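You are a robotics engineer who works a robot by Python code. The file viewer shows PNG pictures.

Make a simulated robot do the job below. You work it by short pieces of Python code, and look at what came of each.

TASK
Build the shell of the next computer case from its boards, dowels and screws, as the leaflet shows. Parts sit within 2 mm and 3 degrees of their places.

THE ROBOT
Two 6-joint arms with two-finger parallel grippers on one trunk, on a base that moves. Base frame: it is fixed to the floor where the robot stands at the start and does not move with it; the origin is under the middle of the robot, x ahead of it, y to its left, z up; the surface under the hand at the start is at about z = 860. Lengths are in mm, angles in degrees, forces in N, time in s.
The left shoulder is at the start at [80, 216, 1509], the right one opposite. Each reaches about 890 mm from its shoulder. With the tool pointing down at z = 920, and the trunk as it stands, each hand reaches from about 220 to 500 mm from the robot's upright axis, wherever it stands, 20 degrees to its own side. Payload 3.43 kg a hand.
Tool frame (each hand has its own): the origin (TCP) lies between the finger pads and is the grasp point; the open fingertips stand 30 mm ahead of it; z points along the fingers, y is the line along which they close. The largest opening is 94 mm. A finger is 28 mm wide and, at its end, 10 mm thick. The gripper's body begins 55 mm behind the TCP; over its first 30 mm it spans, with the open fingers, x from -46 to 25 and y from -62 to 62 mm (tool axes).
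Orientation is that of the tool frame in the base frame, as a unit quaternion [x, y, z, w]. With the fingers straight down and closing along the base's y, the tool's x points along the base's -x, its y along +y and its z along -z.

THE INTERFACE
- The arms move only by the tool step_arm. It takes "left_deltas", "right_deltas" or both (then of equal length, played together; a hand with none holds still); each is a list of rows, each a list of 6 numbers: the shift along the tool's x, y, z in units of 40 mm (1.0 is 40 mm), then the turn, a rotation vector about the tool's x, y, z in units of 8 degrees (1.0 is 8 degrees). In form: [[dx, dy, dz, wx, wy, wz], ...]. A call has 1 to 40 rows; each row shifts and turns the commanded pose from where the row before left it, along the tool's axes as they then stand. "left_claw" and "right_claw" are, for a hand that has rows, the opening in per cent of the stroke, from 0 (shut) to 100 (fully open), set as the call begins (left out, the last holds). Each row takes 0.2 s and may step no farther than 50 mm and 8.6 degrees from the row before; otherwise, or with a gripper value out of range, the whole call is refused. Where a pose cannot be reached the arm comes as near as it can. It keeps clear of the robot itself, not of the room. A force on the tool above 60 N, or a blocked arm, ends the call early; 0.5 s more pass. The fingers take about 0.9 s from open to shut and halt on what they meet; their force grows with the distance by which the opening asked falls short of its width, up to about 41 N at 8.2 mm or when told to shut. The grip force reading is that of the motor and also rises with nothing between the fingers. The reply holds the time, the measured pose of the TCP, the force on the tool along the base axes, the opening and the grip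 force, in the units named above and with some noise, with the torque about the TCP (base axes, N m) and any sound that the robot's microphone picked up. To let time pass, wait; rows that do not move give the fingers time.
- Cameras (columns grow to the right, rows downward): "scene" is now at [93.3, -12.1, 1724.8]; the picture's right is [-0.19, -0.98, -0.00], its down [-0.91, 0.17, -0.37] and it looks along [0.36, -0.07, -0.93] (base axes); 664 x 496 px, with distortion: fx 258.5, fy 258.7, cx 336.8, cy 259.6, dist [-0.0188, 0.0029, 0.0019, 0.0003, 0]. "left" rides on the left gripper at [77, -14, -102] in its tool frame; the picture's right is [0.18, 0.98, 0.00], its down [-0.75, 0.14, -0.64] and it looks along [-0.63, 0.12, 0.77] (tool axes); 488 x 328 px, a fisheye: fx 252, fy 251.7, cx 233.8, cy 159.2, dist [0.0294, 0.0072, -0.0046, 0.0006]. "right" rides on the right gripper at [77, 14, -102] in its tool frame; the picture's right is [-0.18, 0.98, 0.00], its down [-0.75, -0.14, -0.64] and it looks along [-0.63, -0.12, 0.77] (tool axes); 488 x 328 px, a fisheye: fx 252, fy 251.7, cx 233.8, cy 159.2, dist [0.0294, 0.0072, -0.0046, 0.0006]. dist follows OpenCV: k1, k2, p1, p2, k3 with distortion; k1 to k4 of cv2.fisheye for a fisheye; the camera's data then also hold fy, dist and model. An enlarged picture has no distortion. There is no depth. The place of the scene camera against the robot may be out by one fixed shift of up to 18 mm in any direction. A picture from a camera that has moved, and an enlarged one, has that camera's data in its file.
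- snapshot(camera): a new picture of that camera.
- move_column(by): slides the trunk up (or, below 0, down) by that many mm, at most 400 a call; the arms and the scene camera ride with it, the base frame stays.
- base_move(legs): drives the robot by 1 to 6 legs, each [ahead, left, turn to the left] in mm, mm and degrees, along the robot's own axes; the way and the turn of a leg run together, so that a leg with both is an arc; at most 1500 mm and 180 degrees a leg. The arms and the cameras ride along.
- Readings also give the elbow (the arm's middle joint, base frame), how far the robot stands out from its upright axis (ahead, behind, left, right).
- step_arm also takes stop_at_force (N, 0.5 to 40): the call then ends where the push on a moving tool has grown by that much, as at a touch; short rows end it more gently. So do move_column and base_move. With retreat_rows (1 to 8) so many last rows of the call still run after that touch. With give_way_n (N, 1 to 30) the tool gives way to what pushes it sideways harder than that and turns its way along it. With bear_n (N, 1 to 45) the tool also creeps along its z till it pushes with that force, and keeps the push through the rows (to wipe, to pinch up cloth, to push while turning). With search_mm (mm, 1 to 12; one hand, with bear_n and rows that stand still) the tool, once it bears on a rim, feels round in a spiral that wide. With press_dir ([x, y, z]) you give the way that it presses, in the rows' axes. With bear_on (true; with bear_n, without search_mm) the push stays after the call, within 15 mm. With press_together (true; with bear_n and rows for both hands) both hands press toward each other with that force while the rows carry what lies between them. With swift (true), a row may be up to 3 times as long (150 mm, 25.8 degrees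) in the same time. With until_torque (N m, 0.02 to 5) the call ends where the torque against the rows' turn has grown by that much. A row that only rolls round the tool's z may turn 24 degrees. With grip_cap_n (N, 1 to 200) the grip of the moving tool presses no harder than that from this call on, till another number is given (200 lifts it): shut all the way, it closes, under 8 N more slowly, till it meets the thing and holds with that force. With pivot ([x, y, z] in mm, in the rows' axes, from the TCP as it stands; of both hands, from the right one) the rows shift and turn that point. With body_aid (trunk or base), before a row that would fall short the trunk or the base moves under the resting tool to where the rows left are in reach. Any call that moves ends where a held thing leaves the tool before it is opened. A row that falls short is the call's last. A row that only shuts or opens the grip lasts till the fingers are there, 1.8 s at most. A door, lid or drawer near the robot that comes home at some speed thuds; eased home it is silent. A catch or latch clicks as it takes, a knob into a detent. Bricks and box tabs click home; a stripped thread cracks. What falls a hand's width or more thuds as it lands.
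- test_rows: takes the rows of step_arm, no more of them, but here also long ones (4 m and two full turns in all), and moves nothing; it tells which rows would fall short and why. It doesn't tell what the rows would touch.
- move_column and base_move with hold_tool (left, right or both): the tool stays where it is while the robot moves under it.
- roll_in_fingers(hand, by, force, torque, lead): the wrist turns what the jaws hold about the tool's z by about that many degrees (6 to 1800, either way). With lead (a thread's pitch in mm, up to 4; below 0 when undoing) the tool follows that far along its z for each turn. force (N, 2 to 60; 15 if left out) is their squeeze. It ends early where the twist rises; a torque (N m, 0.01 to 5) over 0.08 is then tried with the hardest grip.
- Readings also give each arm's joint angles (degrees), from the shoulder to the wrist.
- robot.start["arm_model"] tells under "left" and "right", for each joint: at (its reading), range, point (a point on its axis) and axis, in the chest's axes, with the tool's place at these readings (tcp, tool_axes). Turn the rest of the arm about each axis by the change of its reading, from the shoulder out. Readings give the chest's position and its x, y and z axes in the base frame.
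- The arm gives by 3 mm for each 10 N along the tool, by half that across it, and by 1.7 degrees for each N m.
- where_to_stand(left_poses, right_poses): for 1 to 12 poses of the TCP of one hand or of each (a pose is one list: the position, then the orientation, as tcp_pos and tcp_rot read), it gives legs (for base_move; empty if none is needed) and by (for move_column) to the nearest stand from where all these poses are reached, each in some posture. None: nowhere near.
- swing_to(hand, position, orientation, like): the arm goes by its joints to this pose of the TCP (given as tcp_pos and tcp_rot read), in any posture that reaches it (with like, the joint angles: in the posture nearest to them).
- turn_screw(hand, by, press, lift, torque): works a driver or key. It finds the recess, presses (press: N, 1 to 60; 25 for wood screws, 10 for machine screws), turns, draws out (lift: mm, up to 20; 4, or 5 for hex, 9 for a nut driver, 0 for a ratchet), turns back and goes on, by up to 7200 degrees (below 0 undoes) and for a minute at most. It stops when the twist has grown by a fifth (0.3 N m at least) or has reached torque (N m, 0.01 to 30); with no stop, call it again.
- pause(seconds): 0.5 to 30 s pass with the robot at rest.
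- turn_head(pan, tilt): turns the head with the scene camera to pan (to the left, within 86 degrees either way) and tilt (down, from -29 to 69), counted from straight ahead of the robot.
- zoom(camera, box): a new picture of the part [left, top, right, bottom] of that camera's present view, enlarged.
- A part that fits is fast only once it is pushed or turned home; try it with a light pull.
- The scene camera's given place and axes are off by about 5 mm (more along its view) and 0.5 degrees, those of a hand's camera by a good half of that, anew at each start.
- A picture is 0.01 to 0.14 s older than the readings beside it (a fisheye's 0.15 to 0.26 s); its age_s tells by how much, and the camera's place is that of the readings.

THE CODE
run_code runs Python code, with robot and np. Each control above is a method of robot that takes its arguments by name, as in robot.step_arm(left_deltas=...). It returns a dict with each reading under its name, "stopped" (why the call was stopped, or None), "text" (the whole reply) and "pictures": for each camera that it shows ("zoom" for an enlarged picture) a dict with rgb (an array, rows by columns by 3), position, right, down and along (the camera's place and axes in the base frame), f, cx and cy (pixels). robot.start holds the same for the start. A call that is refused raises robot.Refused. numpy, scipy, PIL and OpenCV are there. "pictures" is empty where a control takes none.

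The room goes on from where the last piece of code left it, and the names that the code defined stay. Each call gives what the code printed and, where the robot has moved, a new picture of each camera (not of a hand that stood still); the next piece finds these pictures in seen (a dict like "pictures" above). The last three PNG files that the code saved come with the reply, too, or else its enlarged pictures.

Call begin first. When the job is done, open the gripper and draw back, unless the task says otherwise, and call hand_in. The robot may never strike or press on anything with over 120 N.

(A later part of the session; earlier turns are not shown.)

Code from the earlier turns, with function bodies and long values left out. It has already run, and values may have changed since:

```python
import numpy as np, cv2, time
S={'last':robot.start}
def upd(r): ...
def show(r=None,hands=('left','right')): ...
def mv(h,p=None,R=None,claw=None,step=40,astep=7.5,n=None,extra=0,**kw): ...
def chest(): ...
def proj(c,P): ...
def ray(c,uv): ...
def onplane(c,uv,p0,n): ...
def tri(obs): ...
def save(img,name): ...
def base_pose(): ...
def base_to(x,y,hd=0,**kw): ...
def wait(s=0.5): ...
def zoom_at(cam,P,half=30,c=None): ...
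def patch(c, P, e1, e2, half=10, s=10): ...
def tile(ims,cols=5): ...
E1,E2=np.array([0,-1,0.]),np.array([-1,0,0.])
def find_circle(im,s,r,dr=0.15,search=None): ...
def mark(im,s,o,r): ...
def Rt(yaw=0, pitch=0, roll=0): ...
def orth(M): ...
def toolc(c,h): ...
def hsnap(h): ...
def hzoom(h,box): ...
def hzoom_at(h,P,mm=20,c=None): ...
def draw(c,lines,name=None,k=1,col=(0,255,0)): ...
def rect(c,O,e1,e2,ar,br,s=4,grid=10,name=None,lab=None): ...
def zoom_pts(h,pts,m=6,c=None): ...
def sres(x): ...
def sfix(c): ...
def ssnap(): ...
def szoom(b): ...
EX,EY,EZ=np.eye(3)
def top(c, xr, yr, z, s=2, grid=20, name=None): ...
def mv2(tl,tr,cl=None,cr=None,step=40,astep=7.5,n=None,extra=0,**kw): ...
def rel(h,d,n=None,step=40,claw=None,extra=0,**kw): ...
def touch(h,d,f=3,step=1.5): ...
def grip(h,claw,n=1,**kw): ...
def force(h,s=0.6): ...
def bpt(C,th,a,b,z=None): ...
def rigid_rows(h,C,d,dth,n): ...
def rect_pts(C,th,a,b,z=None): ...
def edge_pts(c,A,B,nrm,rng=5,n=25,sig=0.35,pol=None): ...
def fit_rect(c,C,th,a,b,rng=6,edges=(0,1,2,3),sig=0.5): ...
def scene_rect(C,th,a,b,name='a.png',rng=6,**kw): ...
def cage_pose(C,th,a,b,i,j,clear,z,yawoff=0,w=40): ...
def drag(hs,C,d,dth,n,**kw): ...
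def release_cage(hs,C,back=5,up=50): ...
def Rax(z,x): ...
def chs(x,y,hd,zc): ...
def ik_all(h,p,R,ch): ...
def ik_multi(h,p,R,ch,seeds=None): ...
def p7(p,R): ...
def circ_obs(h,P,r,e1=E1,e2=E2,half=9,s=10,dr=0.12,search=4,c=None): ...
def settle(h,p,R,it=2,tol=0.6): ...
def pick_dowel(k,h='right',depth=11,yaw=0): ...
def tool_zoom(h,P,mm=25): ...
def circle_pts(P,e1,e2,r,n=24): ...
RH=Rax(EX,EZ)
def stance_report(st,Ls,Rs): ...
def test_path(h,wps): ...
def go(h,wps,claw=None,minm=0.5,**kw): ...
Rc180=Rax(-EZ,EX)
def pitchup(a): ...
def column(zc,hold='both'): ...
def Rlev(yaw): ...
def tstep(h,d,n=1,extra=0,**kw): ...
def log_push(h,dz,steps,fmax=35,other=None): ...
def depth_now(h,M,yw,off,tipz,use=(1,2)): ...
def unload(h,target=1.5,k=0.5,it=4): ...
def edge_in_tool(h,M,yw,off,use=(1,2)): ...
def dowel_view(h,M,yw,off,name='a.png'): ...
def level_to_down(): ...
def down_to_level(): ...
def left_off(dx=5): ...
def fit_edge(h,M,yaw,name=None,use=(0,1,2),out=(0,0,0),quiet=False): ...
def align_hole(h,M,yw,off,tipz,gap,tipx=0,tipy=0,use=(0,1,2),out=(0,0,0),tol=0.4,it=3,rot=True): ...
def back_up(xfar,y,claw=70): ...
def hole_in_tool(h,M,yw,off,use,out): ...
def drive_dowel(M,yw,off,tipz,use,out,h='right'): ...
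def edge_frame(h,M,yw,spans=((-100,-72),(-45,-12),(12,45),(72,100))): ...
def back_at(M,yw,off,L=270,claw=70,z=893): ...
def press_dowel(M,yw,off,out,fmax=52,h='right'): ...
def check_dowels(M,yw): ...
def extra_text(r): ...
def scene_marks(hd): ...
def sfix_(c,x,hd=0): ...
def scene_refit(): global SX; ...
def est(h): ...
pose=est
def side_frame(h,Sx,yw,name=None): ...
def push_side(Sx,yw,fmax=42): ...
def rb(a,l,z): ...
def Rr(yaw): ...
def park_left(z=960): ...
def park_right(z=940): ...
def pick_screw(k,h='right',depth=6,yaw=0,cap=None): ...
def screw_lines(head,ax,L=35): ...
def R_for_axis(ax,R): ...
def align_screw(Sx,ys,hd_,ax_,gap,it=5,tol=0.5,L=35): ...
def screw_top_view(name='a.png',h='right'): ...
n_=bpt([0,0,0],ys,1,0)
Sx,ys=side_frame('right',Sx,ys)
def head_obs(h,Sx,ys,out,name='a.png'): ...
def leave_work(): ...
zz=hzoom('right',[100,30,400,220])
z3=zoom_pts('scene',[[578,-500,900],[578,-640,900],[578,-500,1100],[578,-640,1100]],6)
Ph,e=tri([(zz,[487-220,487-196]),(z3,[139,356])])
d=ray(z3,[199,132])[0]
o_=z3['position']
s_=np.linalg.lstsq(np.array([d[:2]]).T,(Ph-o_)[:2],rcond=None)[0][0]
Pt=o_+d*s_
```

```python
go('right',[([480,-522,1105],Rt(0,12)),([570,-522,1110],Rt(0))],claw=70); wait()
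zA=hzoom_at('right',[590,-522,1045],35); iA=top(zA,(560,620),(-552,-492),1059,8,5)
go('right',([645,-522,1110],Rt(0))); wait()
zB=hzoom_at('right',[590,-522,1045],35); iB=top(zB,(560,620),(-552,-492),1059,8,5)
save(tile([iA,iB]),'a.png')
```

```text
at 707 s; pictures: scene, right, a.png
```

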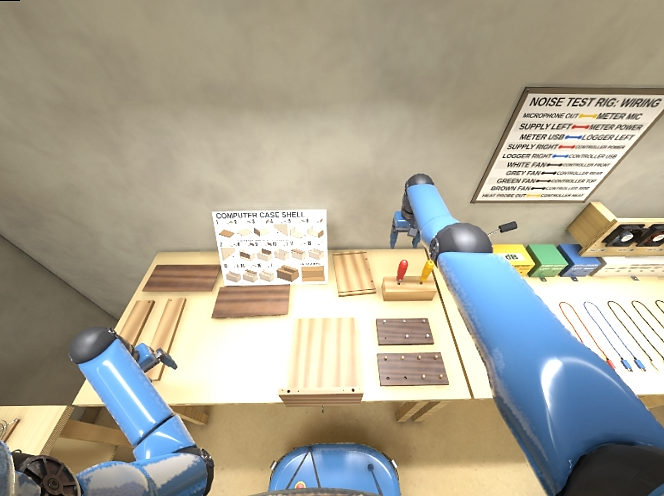

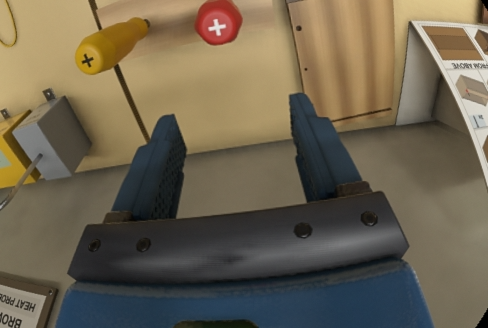

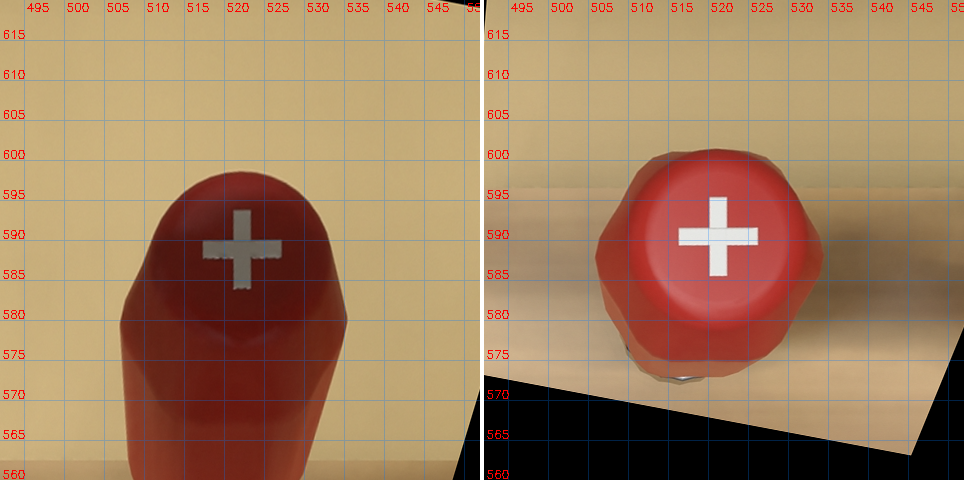

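```python
PT,e=tri([(zA,proj(zA,[588.9,-522.2,1059])[0]),(zB,proj(zB,[590.5,-521.2,1059])[0])]); print(PT,e)
axd=np.array([-0.008,-0.018,-1]);axd/=np.linalg.norm(axd); RD=Rax(axd,EY)
go('right',(PT-axd*45,RD),claw=55); settle('right',PT-axd*45,RD,2)
r=rel('right',axd*75,n=15,stop_at_force=4); assert not r['stopped']
settle('right',PT+axd*30,RD,3,0.5); print(pose('right')[0])
r=rel('right',axd*30,n=25,stop_at_force=3); wait(); print(pose('right')[0],S['last']['right_mean force'])
zz=tool_zoom('right',[0,0,20],60); save(zz['rgb'],'a.png')
```

```text
[ 591.08 -522.02 1055.57] [0.49, 0.49]
[ 590.71 -523.85 1024.96]
  > stopped in row 23 (right hand): the force on the tool changed by as much as was asked; the commanded pose now lies on the row's line, as far along as the tool got 
[ 590.96 -523.13 1001.97] [0.01, -0.49, 1.3]
at 723 s; pictures: scene, right, a.png
```

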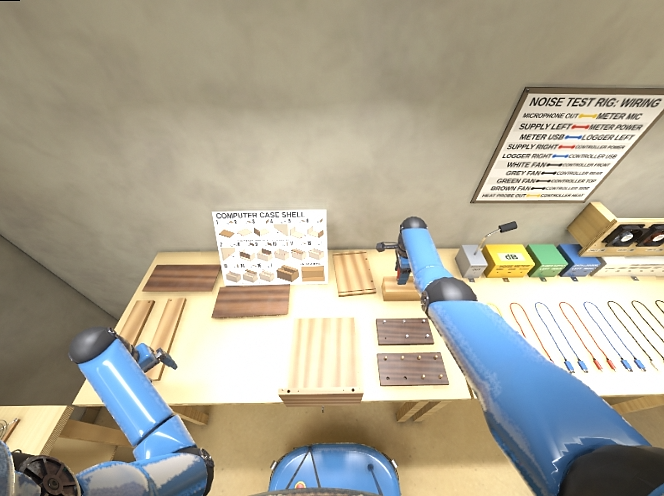

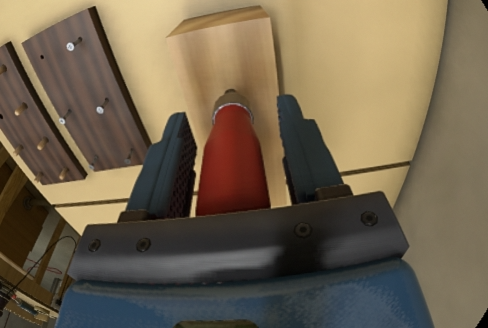

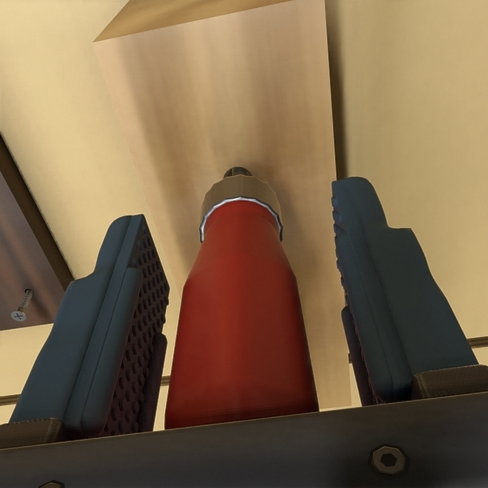

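```python
grip('right',0); print(force('right'),S['last']['right_wrist_torque']); DRIVER_HOME=pose('right')
r=rel('right',-axd*30,n=10,stop_at_force=8); assert not r['stopped']; print(force('right'))
r=rel('right',-axd*65,n=12,stop_at_force=8); assert not r['stopped']; print(force('right')); show(hands=['right'])
zz=tool_zoom('right',[0,0,120],30); draw(zz,[[[0,0,60],[0,0,142]],[[0,0,142]]],'a.png',1.5)
p,R=pose('right'); z3=zoom_pts('scene',[p+R.apply([0,0,30]),p+R.apply([0,0,150])],8); 
rect(z3,p,-R.apply(EX),-R.apply(EZ),(-25,25),(-160,-20),6,5,'b.png');
```

```text
grip right 26.6 41.1  
[-0.69 -0.19  0.85] [-0.01, 0.08, -0.01]
[-0.27  0.23 -1.04]
[-0.02  0.01 -1.14]
t 731.9 stopped: None
  right [592.7, -521.6, 1095.2] x [-0.006, 1.0, -0.017] z [-0.011, -0.017, -1.0] F [-0.6, 0.1, -1.7] T [-0.01, 0.0, 0.02] w 26.6 g 40.7
at 732 s; pictures: scene, right, a.png, b.png
```

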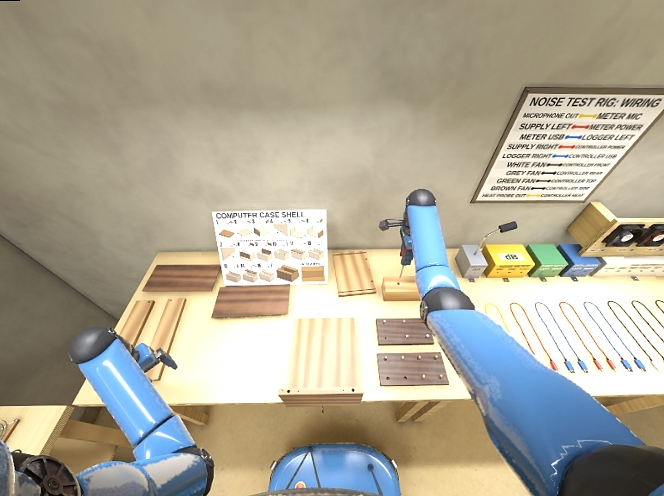

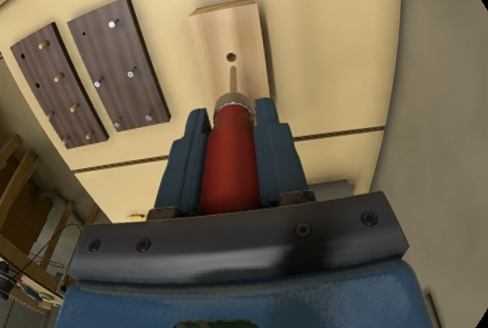

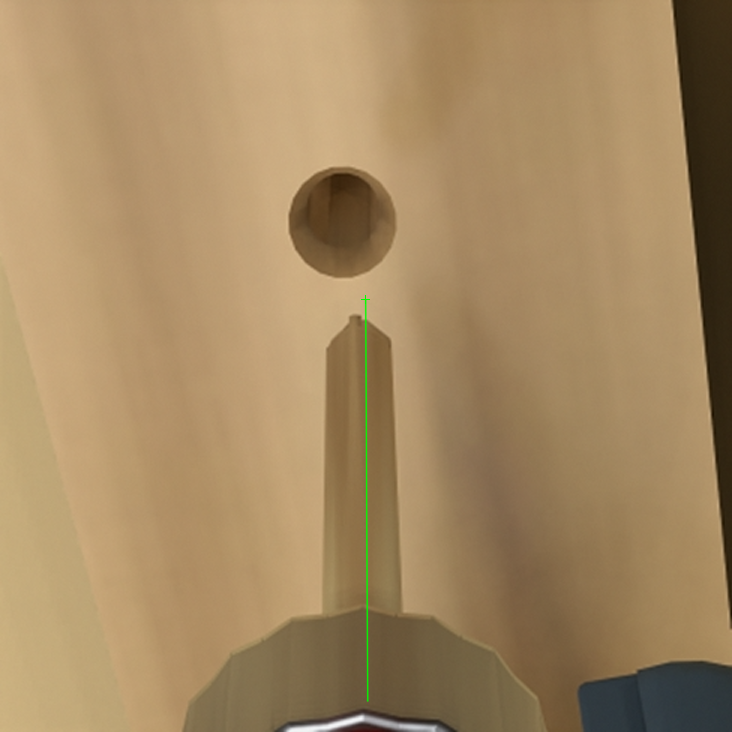

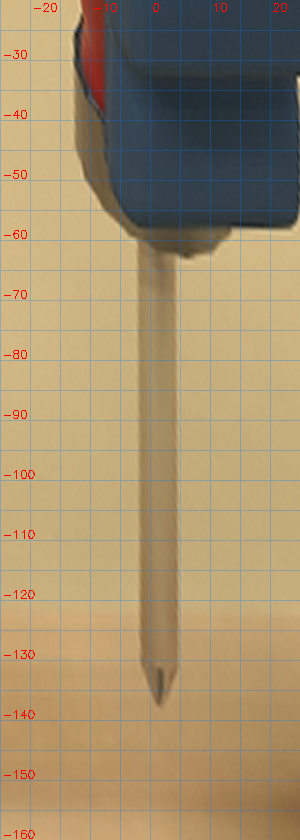

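```python
tipuv=np.array([356,316])/1.5
print(onplane(zz,tipuv,[0,0,137.5],EZ))
go('right',([500,-522,1085],Rt(-60))); go('right',(rb(460,-400,1050),Rr(0)))
base_to(-91,-270,-57); base_to(-130,85,-57)
park_right(960)
B=np.array([-30,-79,0.])
go('right',[(B+[20,-240,945],Rt(-90)),(B+[10,-230,925],Rc180),(B+[20,-200,895],pitchup(45)),([10,-250,880],pitchup(90))])
go('left',([440,-100,960],Rt(0))); column(1450,'both')
back_at(Sx+bpt([0,0,0],ys,15,0),ys,0,claw=100)
go('right',([12,-245.5,867],RH)); wait(); show(); print(S['last']['right_joint angles'])
Sx,ys=side_frame('right',Sx,ys); o=head_obs('right',Sx,ys,17.3)
zz=tool_zoom('right',[0,0,150],30); save(zz['rgb'],'b.png')
def tool_top_view(z0,z1,name='c.png',h='right',s=10):
    p,R=pose(h); z3=zoom_pts('scene',[p+R.apply([0,0,z0]),p+R.apply([0,0,z1])],6); zx=R.apply(EZ); sd=np.cross(EZ,zx); sd/=np.linalg.norm(sd)
    return rect(z3,p,zx,sd,(z0,z1),(-12,12),s,5,name)
tool_top_view(100,190);
```

```text
[[  0.07  -0.84 137.5 ]]
base [ -90.  -270.3  -57.7] [-91.5, -273.2, -57.6]
base [-129.    84.9  -57.8] [-128.8, 86.3, -58.0]
column [-130.0, 85.9, 1449.8] None 
t 762.8 stopped: None
  left [494.1, -244.7, 893.2] x [-1.0, -0.002, -0.006] z [0.006, -0.004, -1.0] F [-1.1, 0.0, -0.4] T [0.01, 0.0, -0.02] w 93.8 g 0.1
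  right [11.8, -245.7, 867.5] x [0.0, 0.004, 1.0] z [1.0, -0.004, 0.0] F [0.4, 1.0, -0.6] T [0.03, 0.0, 0.02] w 26.5 g 40.5
[4.8, -15.6, 0.0, 67.8, 107.7, -68.5, 48.6]
side [ 195.22 -245.29  868.15] yaw 0.11 roll -0.11 20 0.21 4.19 0.057
head [ 177.92 -244.77  867.3 ] rel [-17.3    0.52  -0.86] 3.87 0.075
at 763 s; pictures: scene, right, left, a.png, b.png, c.png
```

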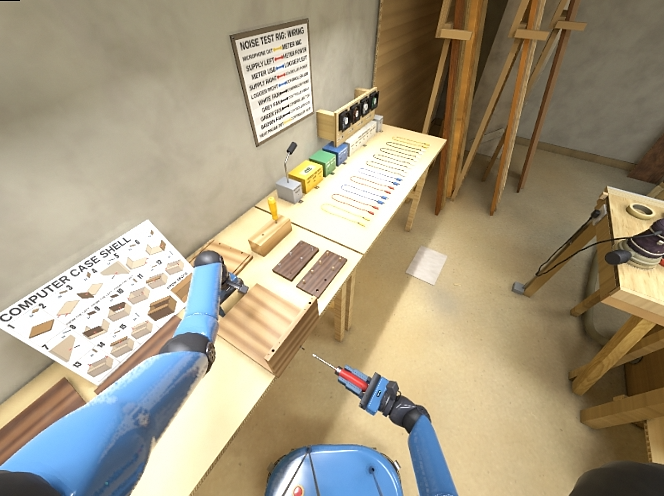

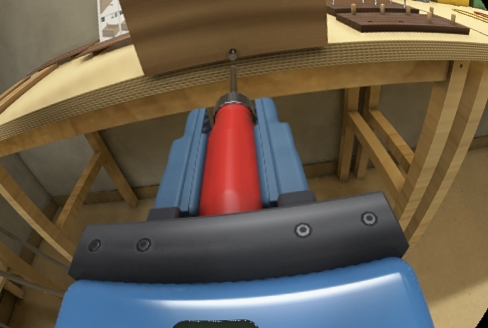

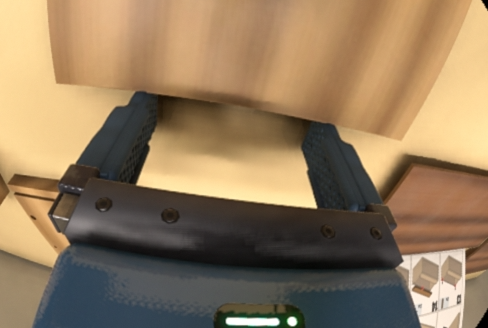

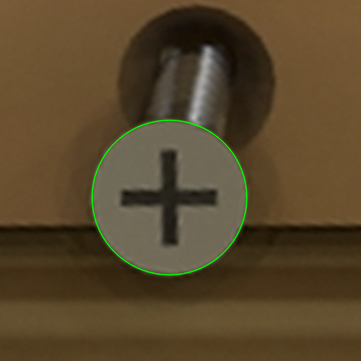

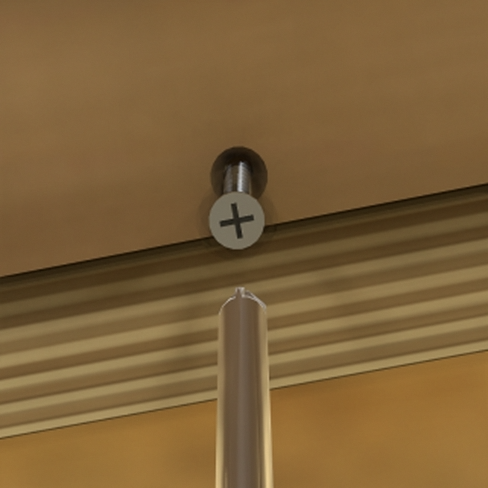

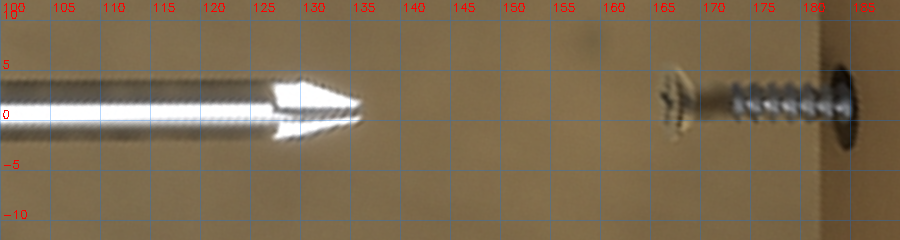

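```python
TIP=onplane(zz,[240,287],[0,0,135.3],EZ)[0]; print(TIP)
def align_driver(Sx,ys,out,gap=5,it=5,tol=0.6):
    n=bpt([0,0,0],ys,1,0); R=Rlev(ys)
    Sx,_=side_frame('right',Sx,ys); o=head_obs('right',Sx,ys,out,None); dH=o['P']-Sx
    mv('right',Sx+dH-n*gap-R.apply(TIP),R,step=10)
    for i in range(it):
        wait(); Sx,_=side_frame2('right',Sx,ys); p,R0=pose('right'); e=Sx+dH-n*gap-(p+R0.apply(TIP)); print('   err',e)
        if np.hypot(e[1],e[2])<tol: break
        if i<it-1: rel('right',e)
    return Sx
side_frame2=side_frame
Sx=align_driver(Sx,ys,17.2)
zz=tool_zoom('right',[0,0,140],22); save(zz['rgb'],'b.png'); tool_top_view(100,190);
```

```text
[  1.03  -0.35 135.3 ]
side [ 195.2  -245.28  868.16] yaw 0.09 roll -0.03 20 0.05 4.19 0.057
head [ 178.   -244.76  867.28] rel [-17.2    0.52  -0.88] 3.87 0.076
side [ 195.22 -245.44  868.51] yaw 0.12 roll -0.0 20 0.0 4.19 0.061
   err [ 0.34  0.02 -0.27]
at 764 s; pictures: scene, right, b.png, c.png
```

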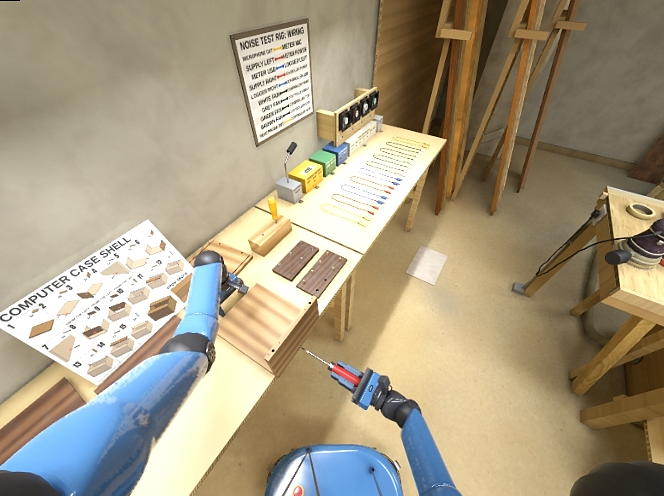

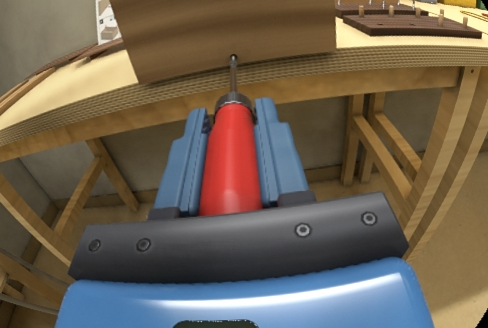

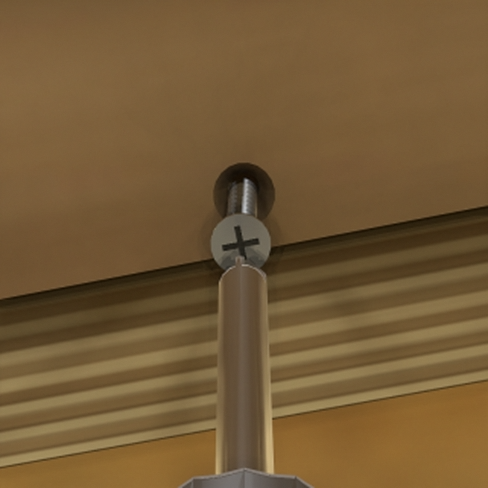

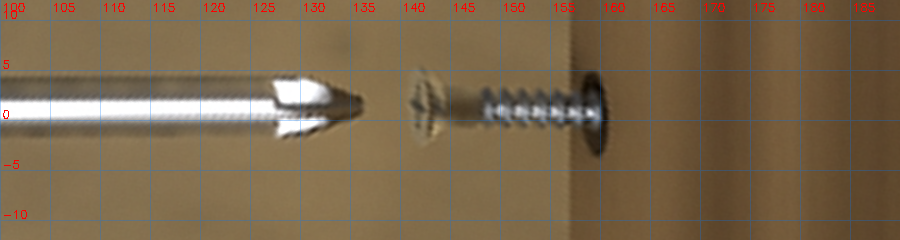

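```python
r=upd(robot.turn_screw(hand='right',by=720,press=25,lift=0)); print(r['text'])
tool_top_view(100,190);
```

```text
t: 790.5
left_tcp_pos: [498.7, -245.7, 892.6]
left_tcp_rot: [-0.001, 1.0, -0.003, 0.008]
left_wrist_force: [12.3, -0.1, 0.4]
left_wrist_torque: [0.03, -0.24, -0.06]
left_width: 93.8
left_grasp_force: 0.1
left_joint angles: [14.4, 34.9, 0.0, 48.2, -0.4, -82.1, 43.4]
left_elbow: [274.2, -28.4, 1173.7]
right_tcp_pos: [50.9, -243.2, 865.5]
right_tcp_rot: [0.684, 0.157, 0.694, 0.163]
right_wrist_force: [-8.3, -0.6, -0.4]
right_wrist_torque: [-0.01, -0.07, -0.06]
right_width: 26.5
right_grasp_force: 40.6
right_joint angles: [-5.9, -12.2, 0.0, 63.9, 116.8, -61.5, 18.4]
right_elbow: [-292.5, -63.8, 1085.8]
trunk travel left (down, up): [-782.0, 58.0]
robot x, y, heading: [-128.6, 86.2, -58.0]
stands out: [675.0, 405.0, 402.0, 349.0]
chest position: [-127.7, 85.2, 1450.4]
chest axes: [[0.5331, -0.846, -0.0003], [0.846, 0.5331, -0.0004], [0.0005, -0.0001, 1.0]]
head pan, tilt: [0.0, 50.0]
stops so far: 1, the hardest at 94 N
turned: 35.0
stopped: the work gives way under the push
at 791 s; pictures: scene, right, left, c.png
```

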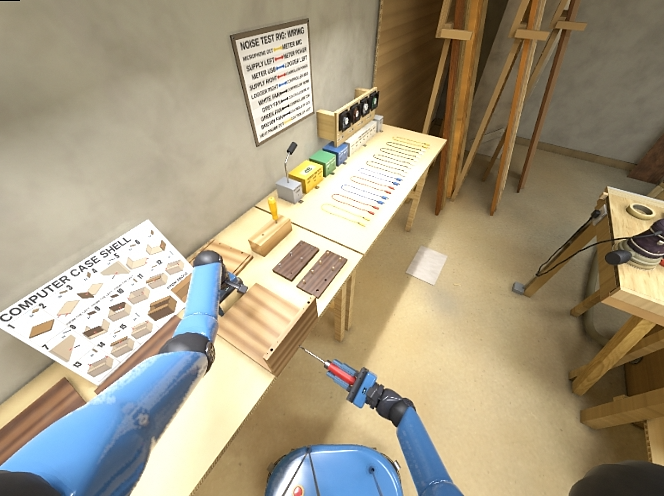

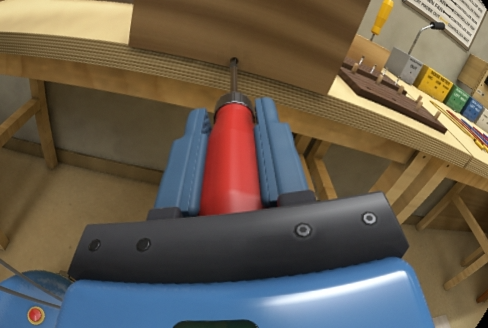

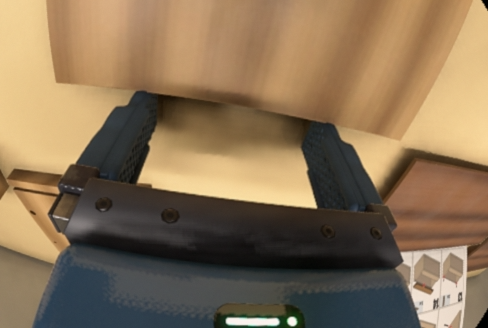

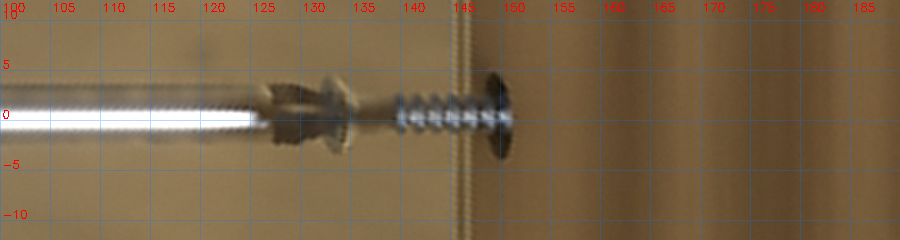

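```python
def roll(h,deg,bear,per=12,**kw):
    n=int(np.ceil(abs(deg)/per)); rows=[[0,0,0,0,0,deg/n/8]]*n
    r=upd(robot.step_arm(**{h+'_deltas':rows},bear_n=bear,**kw)); return r
def st(h='right'):
    r=S['last']; p,R=pose(h); z=R.apply(EZ); tq=np.array(r[h+'_wrist_torque'])@z
    print('  t',r['t'],'tip',p+R.apply(TIP),'z',z.round(3).tolist(),'F',r[h+'_wrist_force'],'tq %.2f'%tq,'q6',r[h+'_joint angles'][6],r['stopped'] or '',extra_text(r))
st()
r=upd(robot.step_arm(right_deltas=[[0]*6]*10,bear_n=22)); st()
r=roll('right',90,22,8,until_torque=1.0); st()
i1=tool_top_view(100,190,None)
r=roll('right',-90,22,8); st()
i2=tool_top_view(100,190,None); save(np.vstack([i1,i2]),'c.png')
```

```text
t 790.5 tip [ 186.69 -243.6   868.55] z [1.0, -0.004, 0.015] F [-8.3, -0.6, -0.4] tq -0.01 q6 18.4 the work gives way under the push turned: 35.0
  t 792.8 tip [ 188.   -242.95  867.95] z [1.0, -0.008, 0.017] F [-21.0, -0.1, -0.4] tq -0.02 q6 17.7  
  t 795.7 tip [ 188.69 -244.75  868.13] z [1.0, -0.009, 0.012] F [-21.2, -0.3, 1.4] tq -0.08 q6 108.0  
  t 798.5 tip [ 188.36 -243.05  868.12] z [1.0, -0.01, 0.014] F [-21.6, 0.0, 0.9] tq 0.00 q6 18.2
at 799 s; pictures: scene, right, c.png
```

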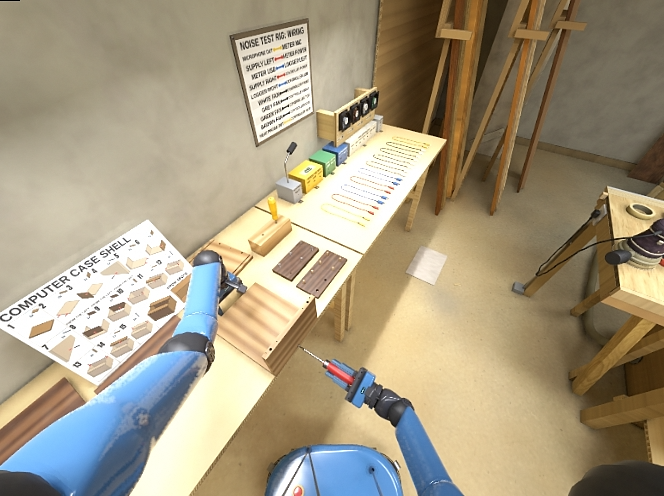

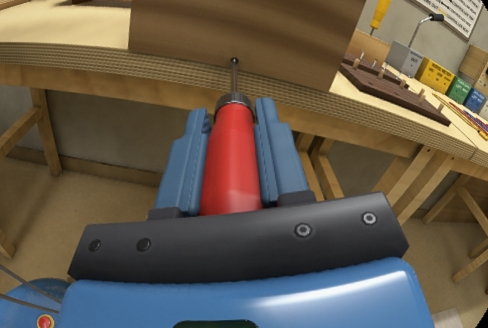

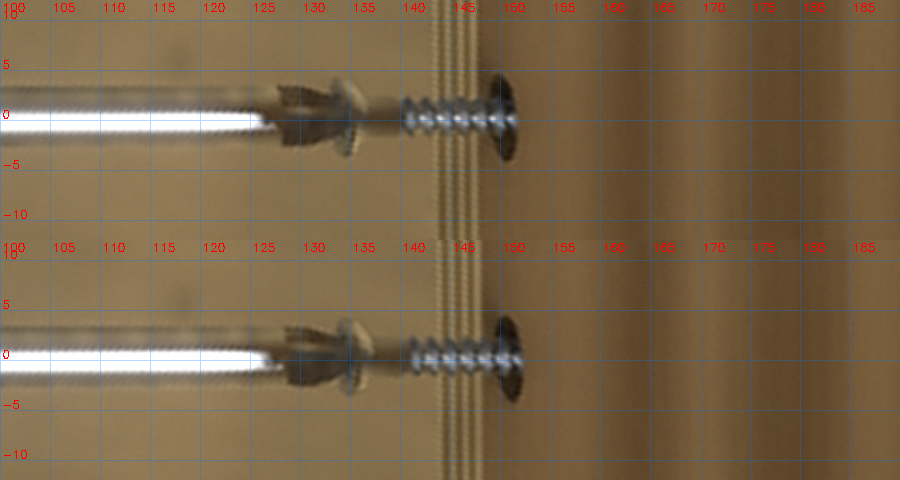

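```python
print(robot.test_rows(right_deltas=[[0,0,0,0,0,-1]]*20)['text'],robot.test_rows(right_deltas=[[0,0,0,0,0,1]]*17)['text'])
def stroke(bear,lo=-140,hi=150,tq=0.6,per=12,h='right'):
    q6=S['last'][h+'_joint angles'][6]
    if q6>lo+5: r=roll(h,lo-q6,bear*0.6,20)
    q6=S['last'][h+'_joint angles'][6]
    r=upd(robot.step_arm(**{h+'_deltas':[[0]*6]*3},bear_n=bear))
    r=roll(h,hi-q6,bear,per,until_torque=tq); st(h); return r
ims=[]
for i in range(3):
    r=stroke(24); ims.append(tool_top_view(115,165,None))
    if r['stopped']: break
save(np.vstack(ims),'c.png')
```

```text
every row is in reach every row is in reach
  t 807.1 tip [ 191.14 -246.21  867.3 ] z [1.0, -0.016, 0.019] F [-23.9, -1.2, 0.5] tq -0.10 q6 148.7  
  t 817.0 tip [ 193.18 -245.11  867.72] z [1.0, -0.016, 0.017] F [-24.5, -1.3, 1.7] tq -0.11 q6 148.9  
  t 826.9 tip [ 195.3  -245.02  867.66] z [1.0, -0.014, 0.019] F [-23.6, -1.4, 1.5] tq -0.17 q6 148.6
at 827 s; pictures: scene, right, c.png
```

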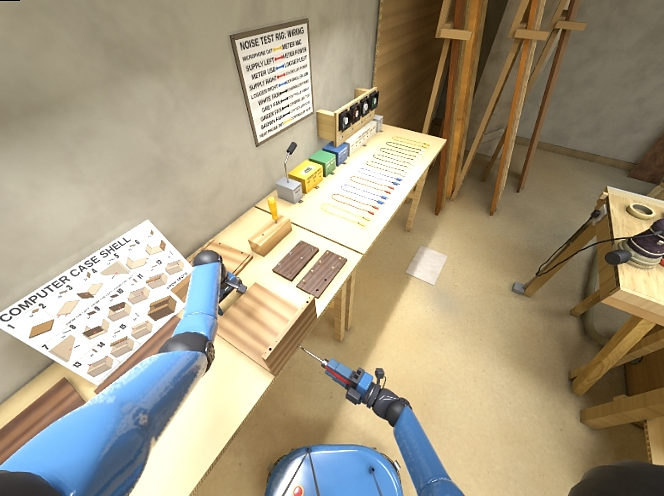

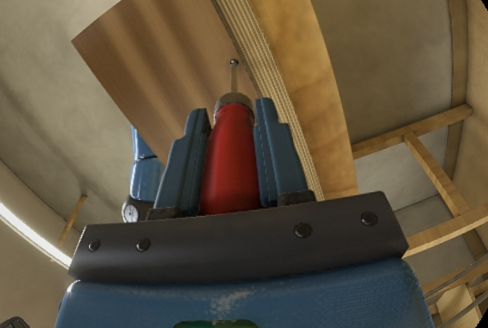

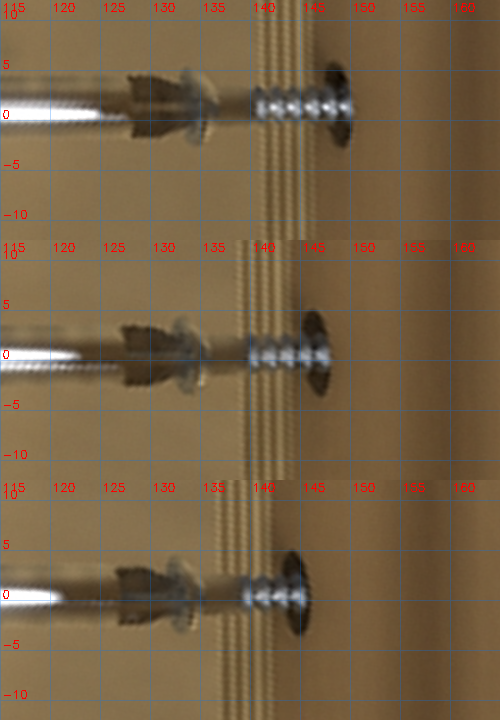

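```python
ims=[]
for i in range(6):
    r=stroke(25,tq=0.7); ims.append(tool_top_view(115,165,None))
    if r['stopped']: break
save(tile(ims,2),'c.png'); print(S['last']['left_tcp_pos'])
```

```text
t 837.1 tip [ 195.61 -244.9   868.02] z [1.0, -0.009, 0.016] F [-25.1, -0.9, 0.5] tq -0.20 q6 149.4  
  t 847.1 tip [ 197.76 -245.18  867.71] z [1.0, -0.01, 0.019] F [-25.6, -0.2, 1.3] tq -0.24 q6 148.3  
  t 857.3 tip [ 199.36 -245.74  867.53] z [1.0, -0.01, 0.022] F [-25.1, -0.1, 0.8] tq -0.29 q6 148.9  
  t 867.1 tip [ 200.25 -245.67  866.91] z [1.0, -0.007, 0.017] F [-25.9, 0.0, 0.8] tq -0.30 q6 149.1  
  t 877.6 tip [ 202.41 -244.94  867.27] z [1.0, -0.007, 0.015] F [-25.5, -1.0, 1.4] tq -0.35 q6 148.7  
  t 887.9 tip [ 203.   -244.97  867.55] z [1.0, -0.011, 0.021] F [-23.4, 0.0, 0.9] tq -0.36 q6 147.7  
[503.4, -245.7, 894.3]
at 888 s; pictures: scene, right, c.png
```

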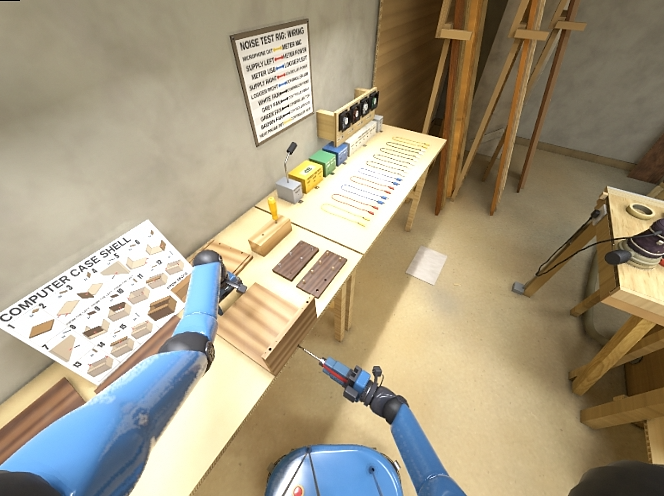

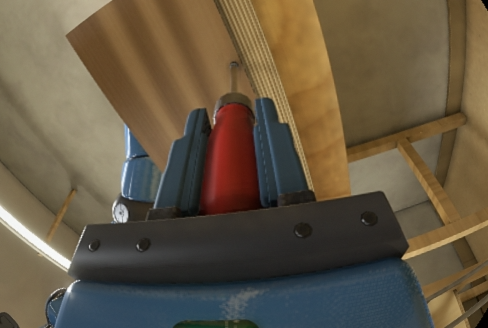

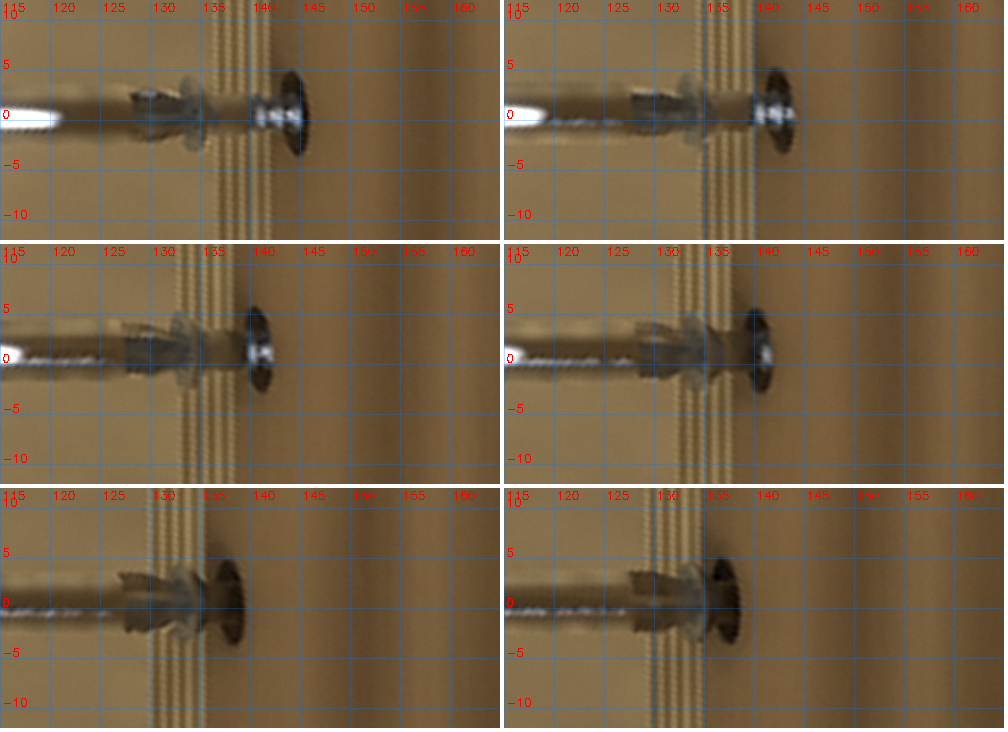

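```python
def tq_now(h='right'): return -float(np.array(S['last'][h+'_wrist_torque'])@pose(h)[1].apply(EZ))
def finish_screw(bear=26,target=0.74,lo=-140,hi=150,stepdeg=20,maxdeg=900,h='right'):
    tot=0; log=[]
    while tot<maxdeg:
        q6=S['last'][h+'_joint angles'][6]
        if q6>hi-stepdeg:
            roll(h,lo-q6,bear*0.6,20); upd(robot.step_arm(**{h+'_deltas':[[0]*6]*4},bear_n=bear)); log.append('back')
        d=stepdeg if not(log and log[-1]!='back' and log[-1]>0.53) else 6
        r=roll(h,d,bear,7); tot+=d; t=tq_now(h); log.append(round(t,2))
        if extra_text(r): print(extra_text(r))
        if t>=target or r['stopped']: break
    print(tot,log); st(h)
r=stroke(25,tq=0.7)
finish_screw()
tool_top_view(115,165,'c.png');
```

```text
t 898.6 tip [ 204.79 -244.85  867.91] z [1.0, -0.011, 0.02] F [-25.0, -0.6, 1.1] tq -0.37 q6 148.9  
492 ['back', 0.4, 0.39, 0.36, 0.44, 0.42, 0.41, 0.42, 0.41, 0.38, 0.45, 0.42, -0.02, 0.43, 0.42, 'back', 0.44, 0.42, 0.4, 0.41, 0.45, 0.45, 0.39, 0.48, 0.49, 0.57, 0.67, 0.85]
  t 935.3 tip [ 207.86 -243.75  869.27] z [1.0, -0.006, 0.022] F [-25.3, -1.0, 0.8] tq -0.85 q6 70.9
at 935 s; pictures: scene, right, c.png
```

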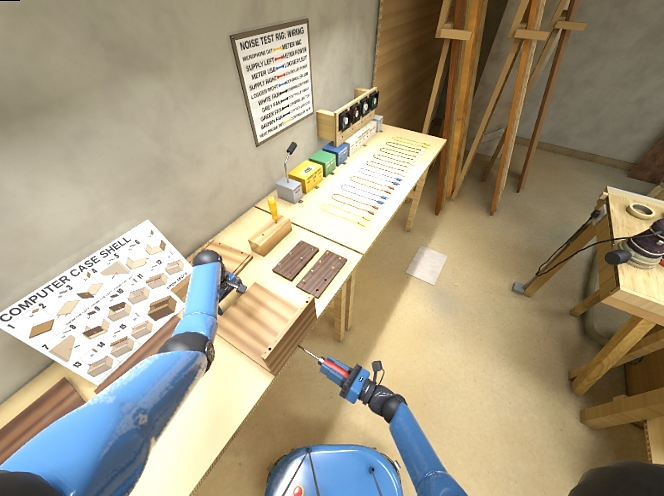

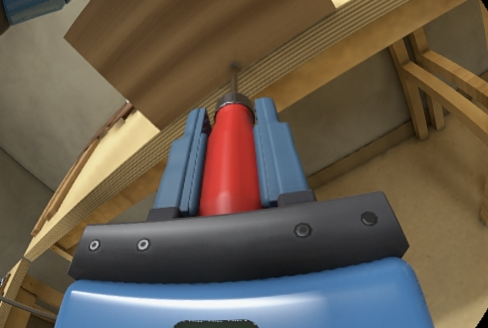

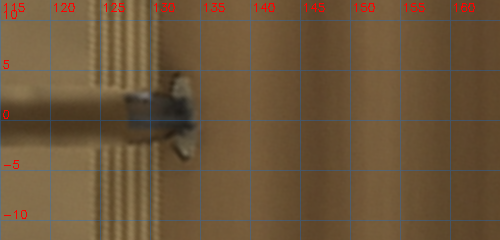

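```python
roll('right',-15,12,8); tstep('right',[0,0,-14],6); tstep('right',[0,0,-30],3); wait()
p,R=pose('right'); go('right',(p,RH)); wait()
Sx,ys=side_frame('right',Sx,ys)
zz=hzoom_at('right',Sx,14); save(zz['rgb'],'b.png')
```

```text
side [ 197.74 -245.09  868.1 ] yaw 0.04 roll 0.0 20 0.0 3.87 0.077
at 941 s; pictures: scene, right, left, b.png
```

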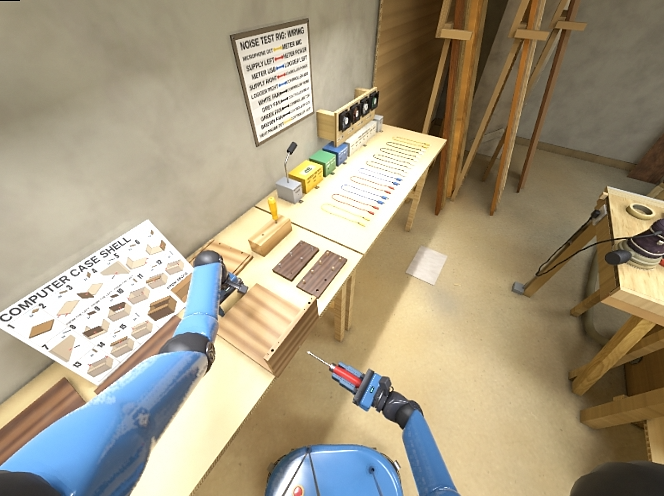

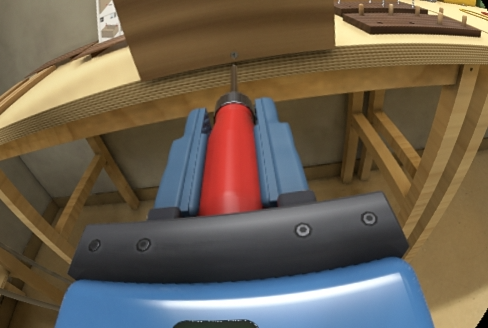

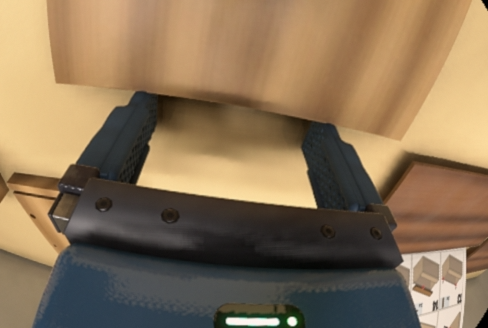

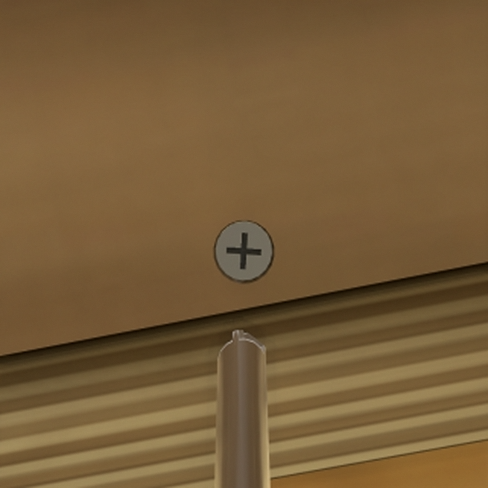

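```python
def leave_with_driver():
    left_off(6); go('left',([440,-100,960],Rt(0))); park_left()
    x,y,hd=base_pose(); B=np.array([x+100,y-164,0.])
    go('right',[(B+[40,-171,880],RH),(B+[20,-200,895],pitchup(45)),(B+[10,-230,925],Rc180),(B+[20,-240,925],Rt(-90))]); park_right(); column(1509,None)
    go('right',(rb(460,-400,1050),Rr(0)))
def tip_check(name='a.png',h='right'):
    zz=tool_zoom(h,[0,0,130],25); draw(zz,[[TIP],circle_pts(TIP-[0,0,7.5],EX,EY,3)],name,1.5); return zz
leave_with_driver()
base_to(-90,-270,-57); base_to(-90,-270,0)
HOLE=np.array([589.0,-525.2,929.5])
go('right',[([500,-522,1088],Rt(-60)),(HOLE+[0,0,135+20],Rt(-90))]); wait()
o=circ_obs('right',HOLE,4.6,half=12,s=10,dr=0.25,search=5); print(o['P'],o['r'],o['sc']); save(o['im'],'b.png')
zz=tip_check()
```

```text
column [-128.7, 85.7, 1508.2] None 
base [ -91.2 -270.   -57.9] [-90.9, -271.8, -57.8]
base [ -90.3 -270.5    1. ] [-88.3, -269.9, 0.9]
[ 588.4  -524.75  929.5 ] 5.490248564325352 0.0748506709933281
at 970 s; pictures: scene, right, left, b.png, a.png
```

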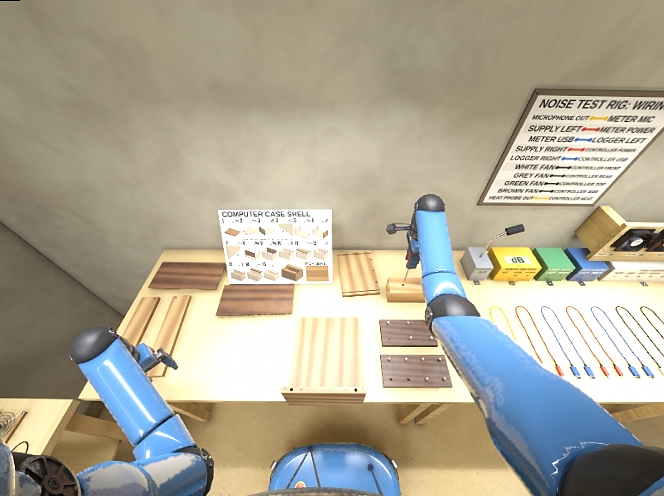

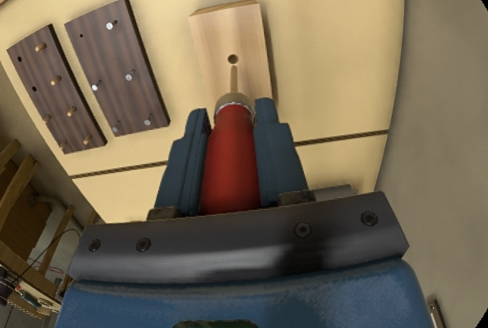

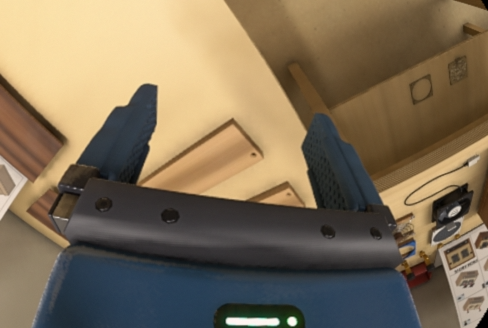

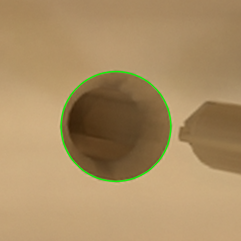

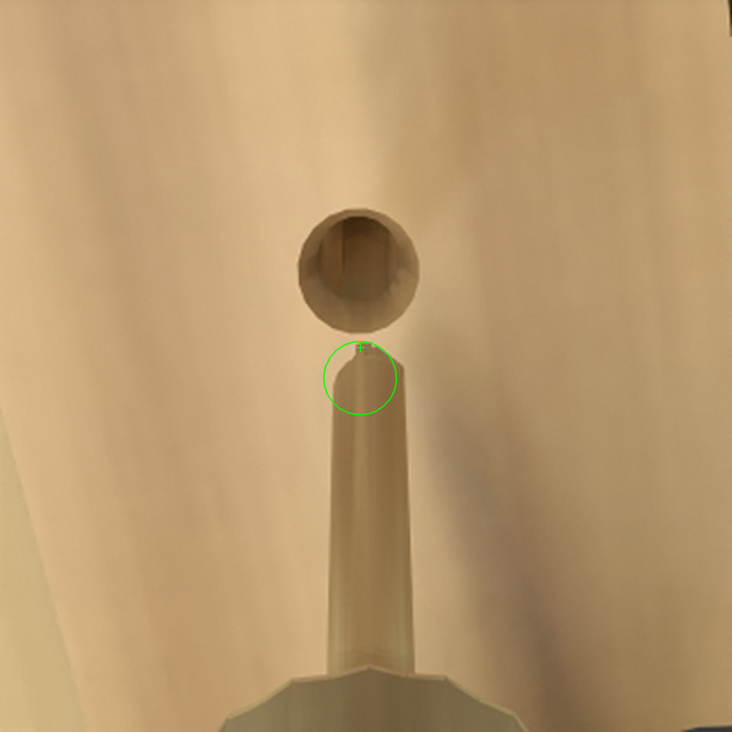

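```python
def put_driver(tip):
    R=Rt(-90); P=o['P']; settle('right',P+[0,0,10]-R.apply(tip),R,3,0.6)
    r=rel('right',[0,0,-65],n=22,stop_at_force=4); print(force('right'),pose('right')[0])
    if not r['stopped']: r=rel('right',[0,0,-16],n=16,stop_at_force=3); print(force('right'),pose('right')[0])
    assert pose('right')[0][2]<1008
    grip('right',55,2); r=rel('right',[0,0,100],n=12,stop_at_force=4); assert not r['stopped']
put_driver(np.array([1.0,0.3,135.3]))
go('right',[([480,-522,1095],Rt(-40)),([380,-560,1000],Rt(0))]); wait()
z3=zoom_pts('scene',[[578,-500,900],[578,-640,900],[578,-500,1100],[578,-640,1100]],6); save(z3['rgb'],'b.png')
```

```text
[-0.23 -0.4  -0.83] [ 588.13 -524.42 1008.76]
  > stopped in row 10 (right hand): the force on the tool changed by as much as was asked; the commanded pose now lies on the row's line, as far along as the tool got 
[0.29 0.02 0.92] [ 587.76 -524.41 1001.55]
  grip right 51.7 0.1  
  wp [ 480. -522. 1095.] q [   5.54   24.8     0.     90.99    0.02 -115.79   35.52] worst -0.8
  wp [ 380. -560. 1000.] q [  12.2     6.57    0.     99.48    0.02 -106.04  -11.14] worst -0.8
Traceback (most recent call last):
  File "code104", line 9, in <module>
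    go('right',[([480,-522,1095],Rt(-40)),([380,-560,1000],Rt(0))]); wait()
    ~~^^^^^^^^^^^^^^^^^^^^^^^^^^^^^^^^^^^^^^^^^^^^^^^^^^^^^^^^^^^^^
  File "code43", line 11, in go
    path_ok(h,wps,True); raise RuntimeError('path not in reach %.1f %s'%(w,t))
                         ^^^^^^^^^^^^^^^^^^^^^^^^^^^^^^^^^^^^^^^^^^^^^^^^^^^^^
RuntimeError: path not in reach -0.8 every row is in reach
at 988 s; pictures: scene, right
```

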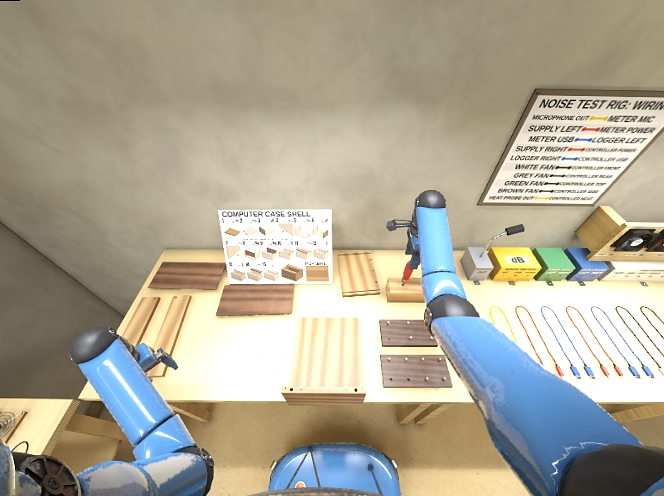

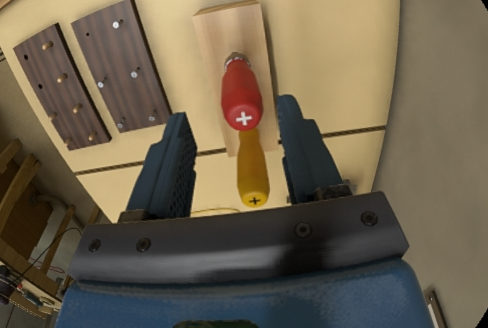

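```python
go('right',[([510,-522,1095],Rt(-60)),([380,-560,1000],Rt(0))]); park_right(990)
z3=zoom_pts('scene',[[578,-500,900],[578,-640,900],[578,-500,1100],[578,-640,1100]],6); save(z3['rgb'],'b.png')
base_to(-200,-100,0)
def top_holes(cam,Cs,yaw,name=None,ks=(-83.2,-58.2,58.2,83.2),z=1010,half=10,s=6):
    """holes in a side's top edge; yaw: direction along the edge"""
    t=bpt([0,0,0],yaw,1,0); out=[];ims=[]; c=ssnap() if cam=='scene' else hsnap(cam)
    for a_ in ks:
        P=np.array([Cs[0],Cs[1],z])+t*a_; r_=3.95 if abs(a_)>70 else 1.25
        q=sfix(zoom_at('scene',P,20,c)) if cam=='scene' else hzoom_at(cam,P,14,c)
        im=patch(q,P,E1,E2,half,s); o,rr,sc,res=find_circle(im,s,r_,0.1); ims.append(mark(im,s,o,rr))
        if sc>0.055: out.append((a_,P+o[0]*E1+o[1]*E2))
    A=np.array([[1,a_] for a_,P in out]); sol=np.linalg.lstsq(A,np.array([P for a_,P in out]),rcond=None)[0]
    yw=np.degrees(np.arctan2(sol[1][1],sol[1][0])); print('top',sol[0],round(yw,2),'scale %.4f'%np.linalg.norm(sol[1]),len(out))
    if name: save(tile(ims),name)
    return sol[0],yw
Cs,yt=top_holes('scene',[205.2,-245],90,'a.png')
go('left',[([260,200,1003],Rt(90)),([205.3,-90,1003],Rt(90))],claw=52); settle('left',[205.3,-90,1002],Rt(90),1)
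r=mv('left',[205.3,-245,1000],Rt(90),n=16,stop_at_force=3); assert not r['stopped']
settle('left',[205.3,-245,1000],Rt(90),2); grip('left',0); print(force('left'),S['last']['left_wrist_torque'])
```

```text
base [-198.3  -92.9   -0. ] [-200.7, -92.9, 0.1]
top [ 205.36 -244.32 1010.  ] 89.93 scale 1.0017 4
  grip left 19.1 40.7  
[-0.92  0.24 -0.06] [0.04, -0.06, 0.0]
at 1014 s; pictures: scene, right, left, b.png, a.png
```

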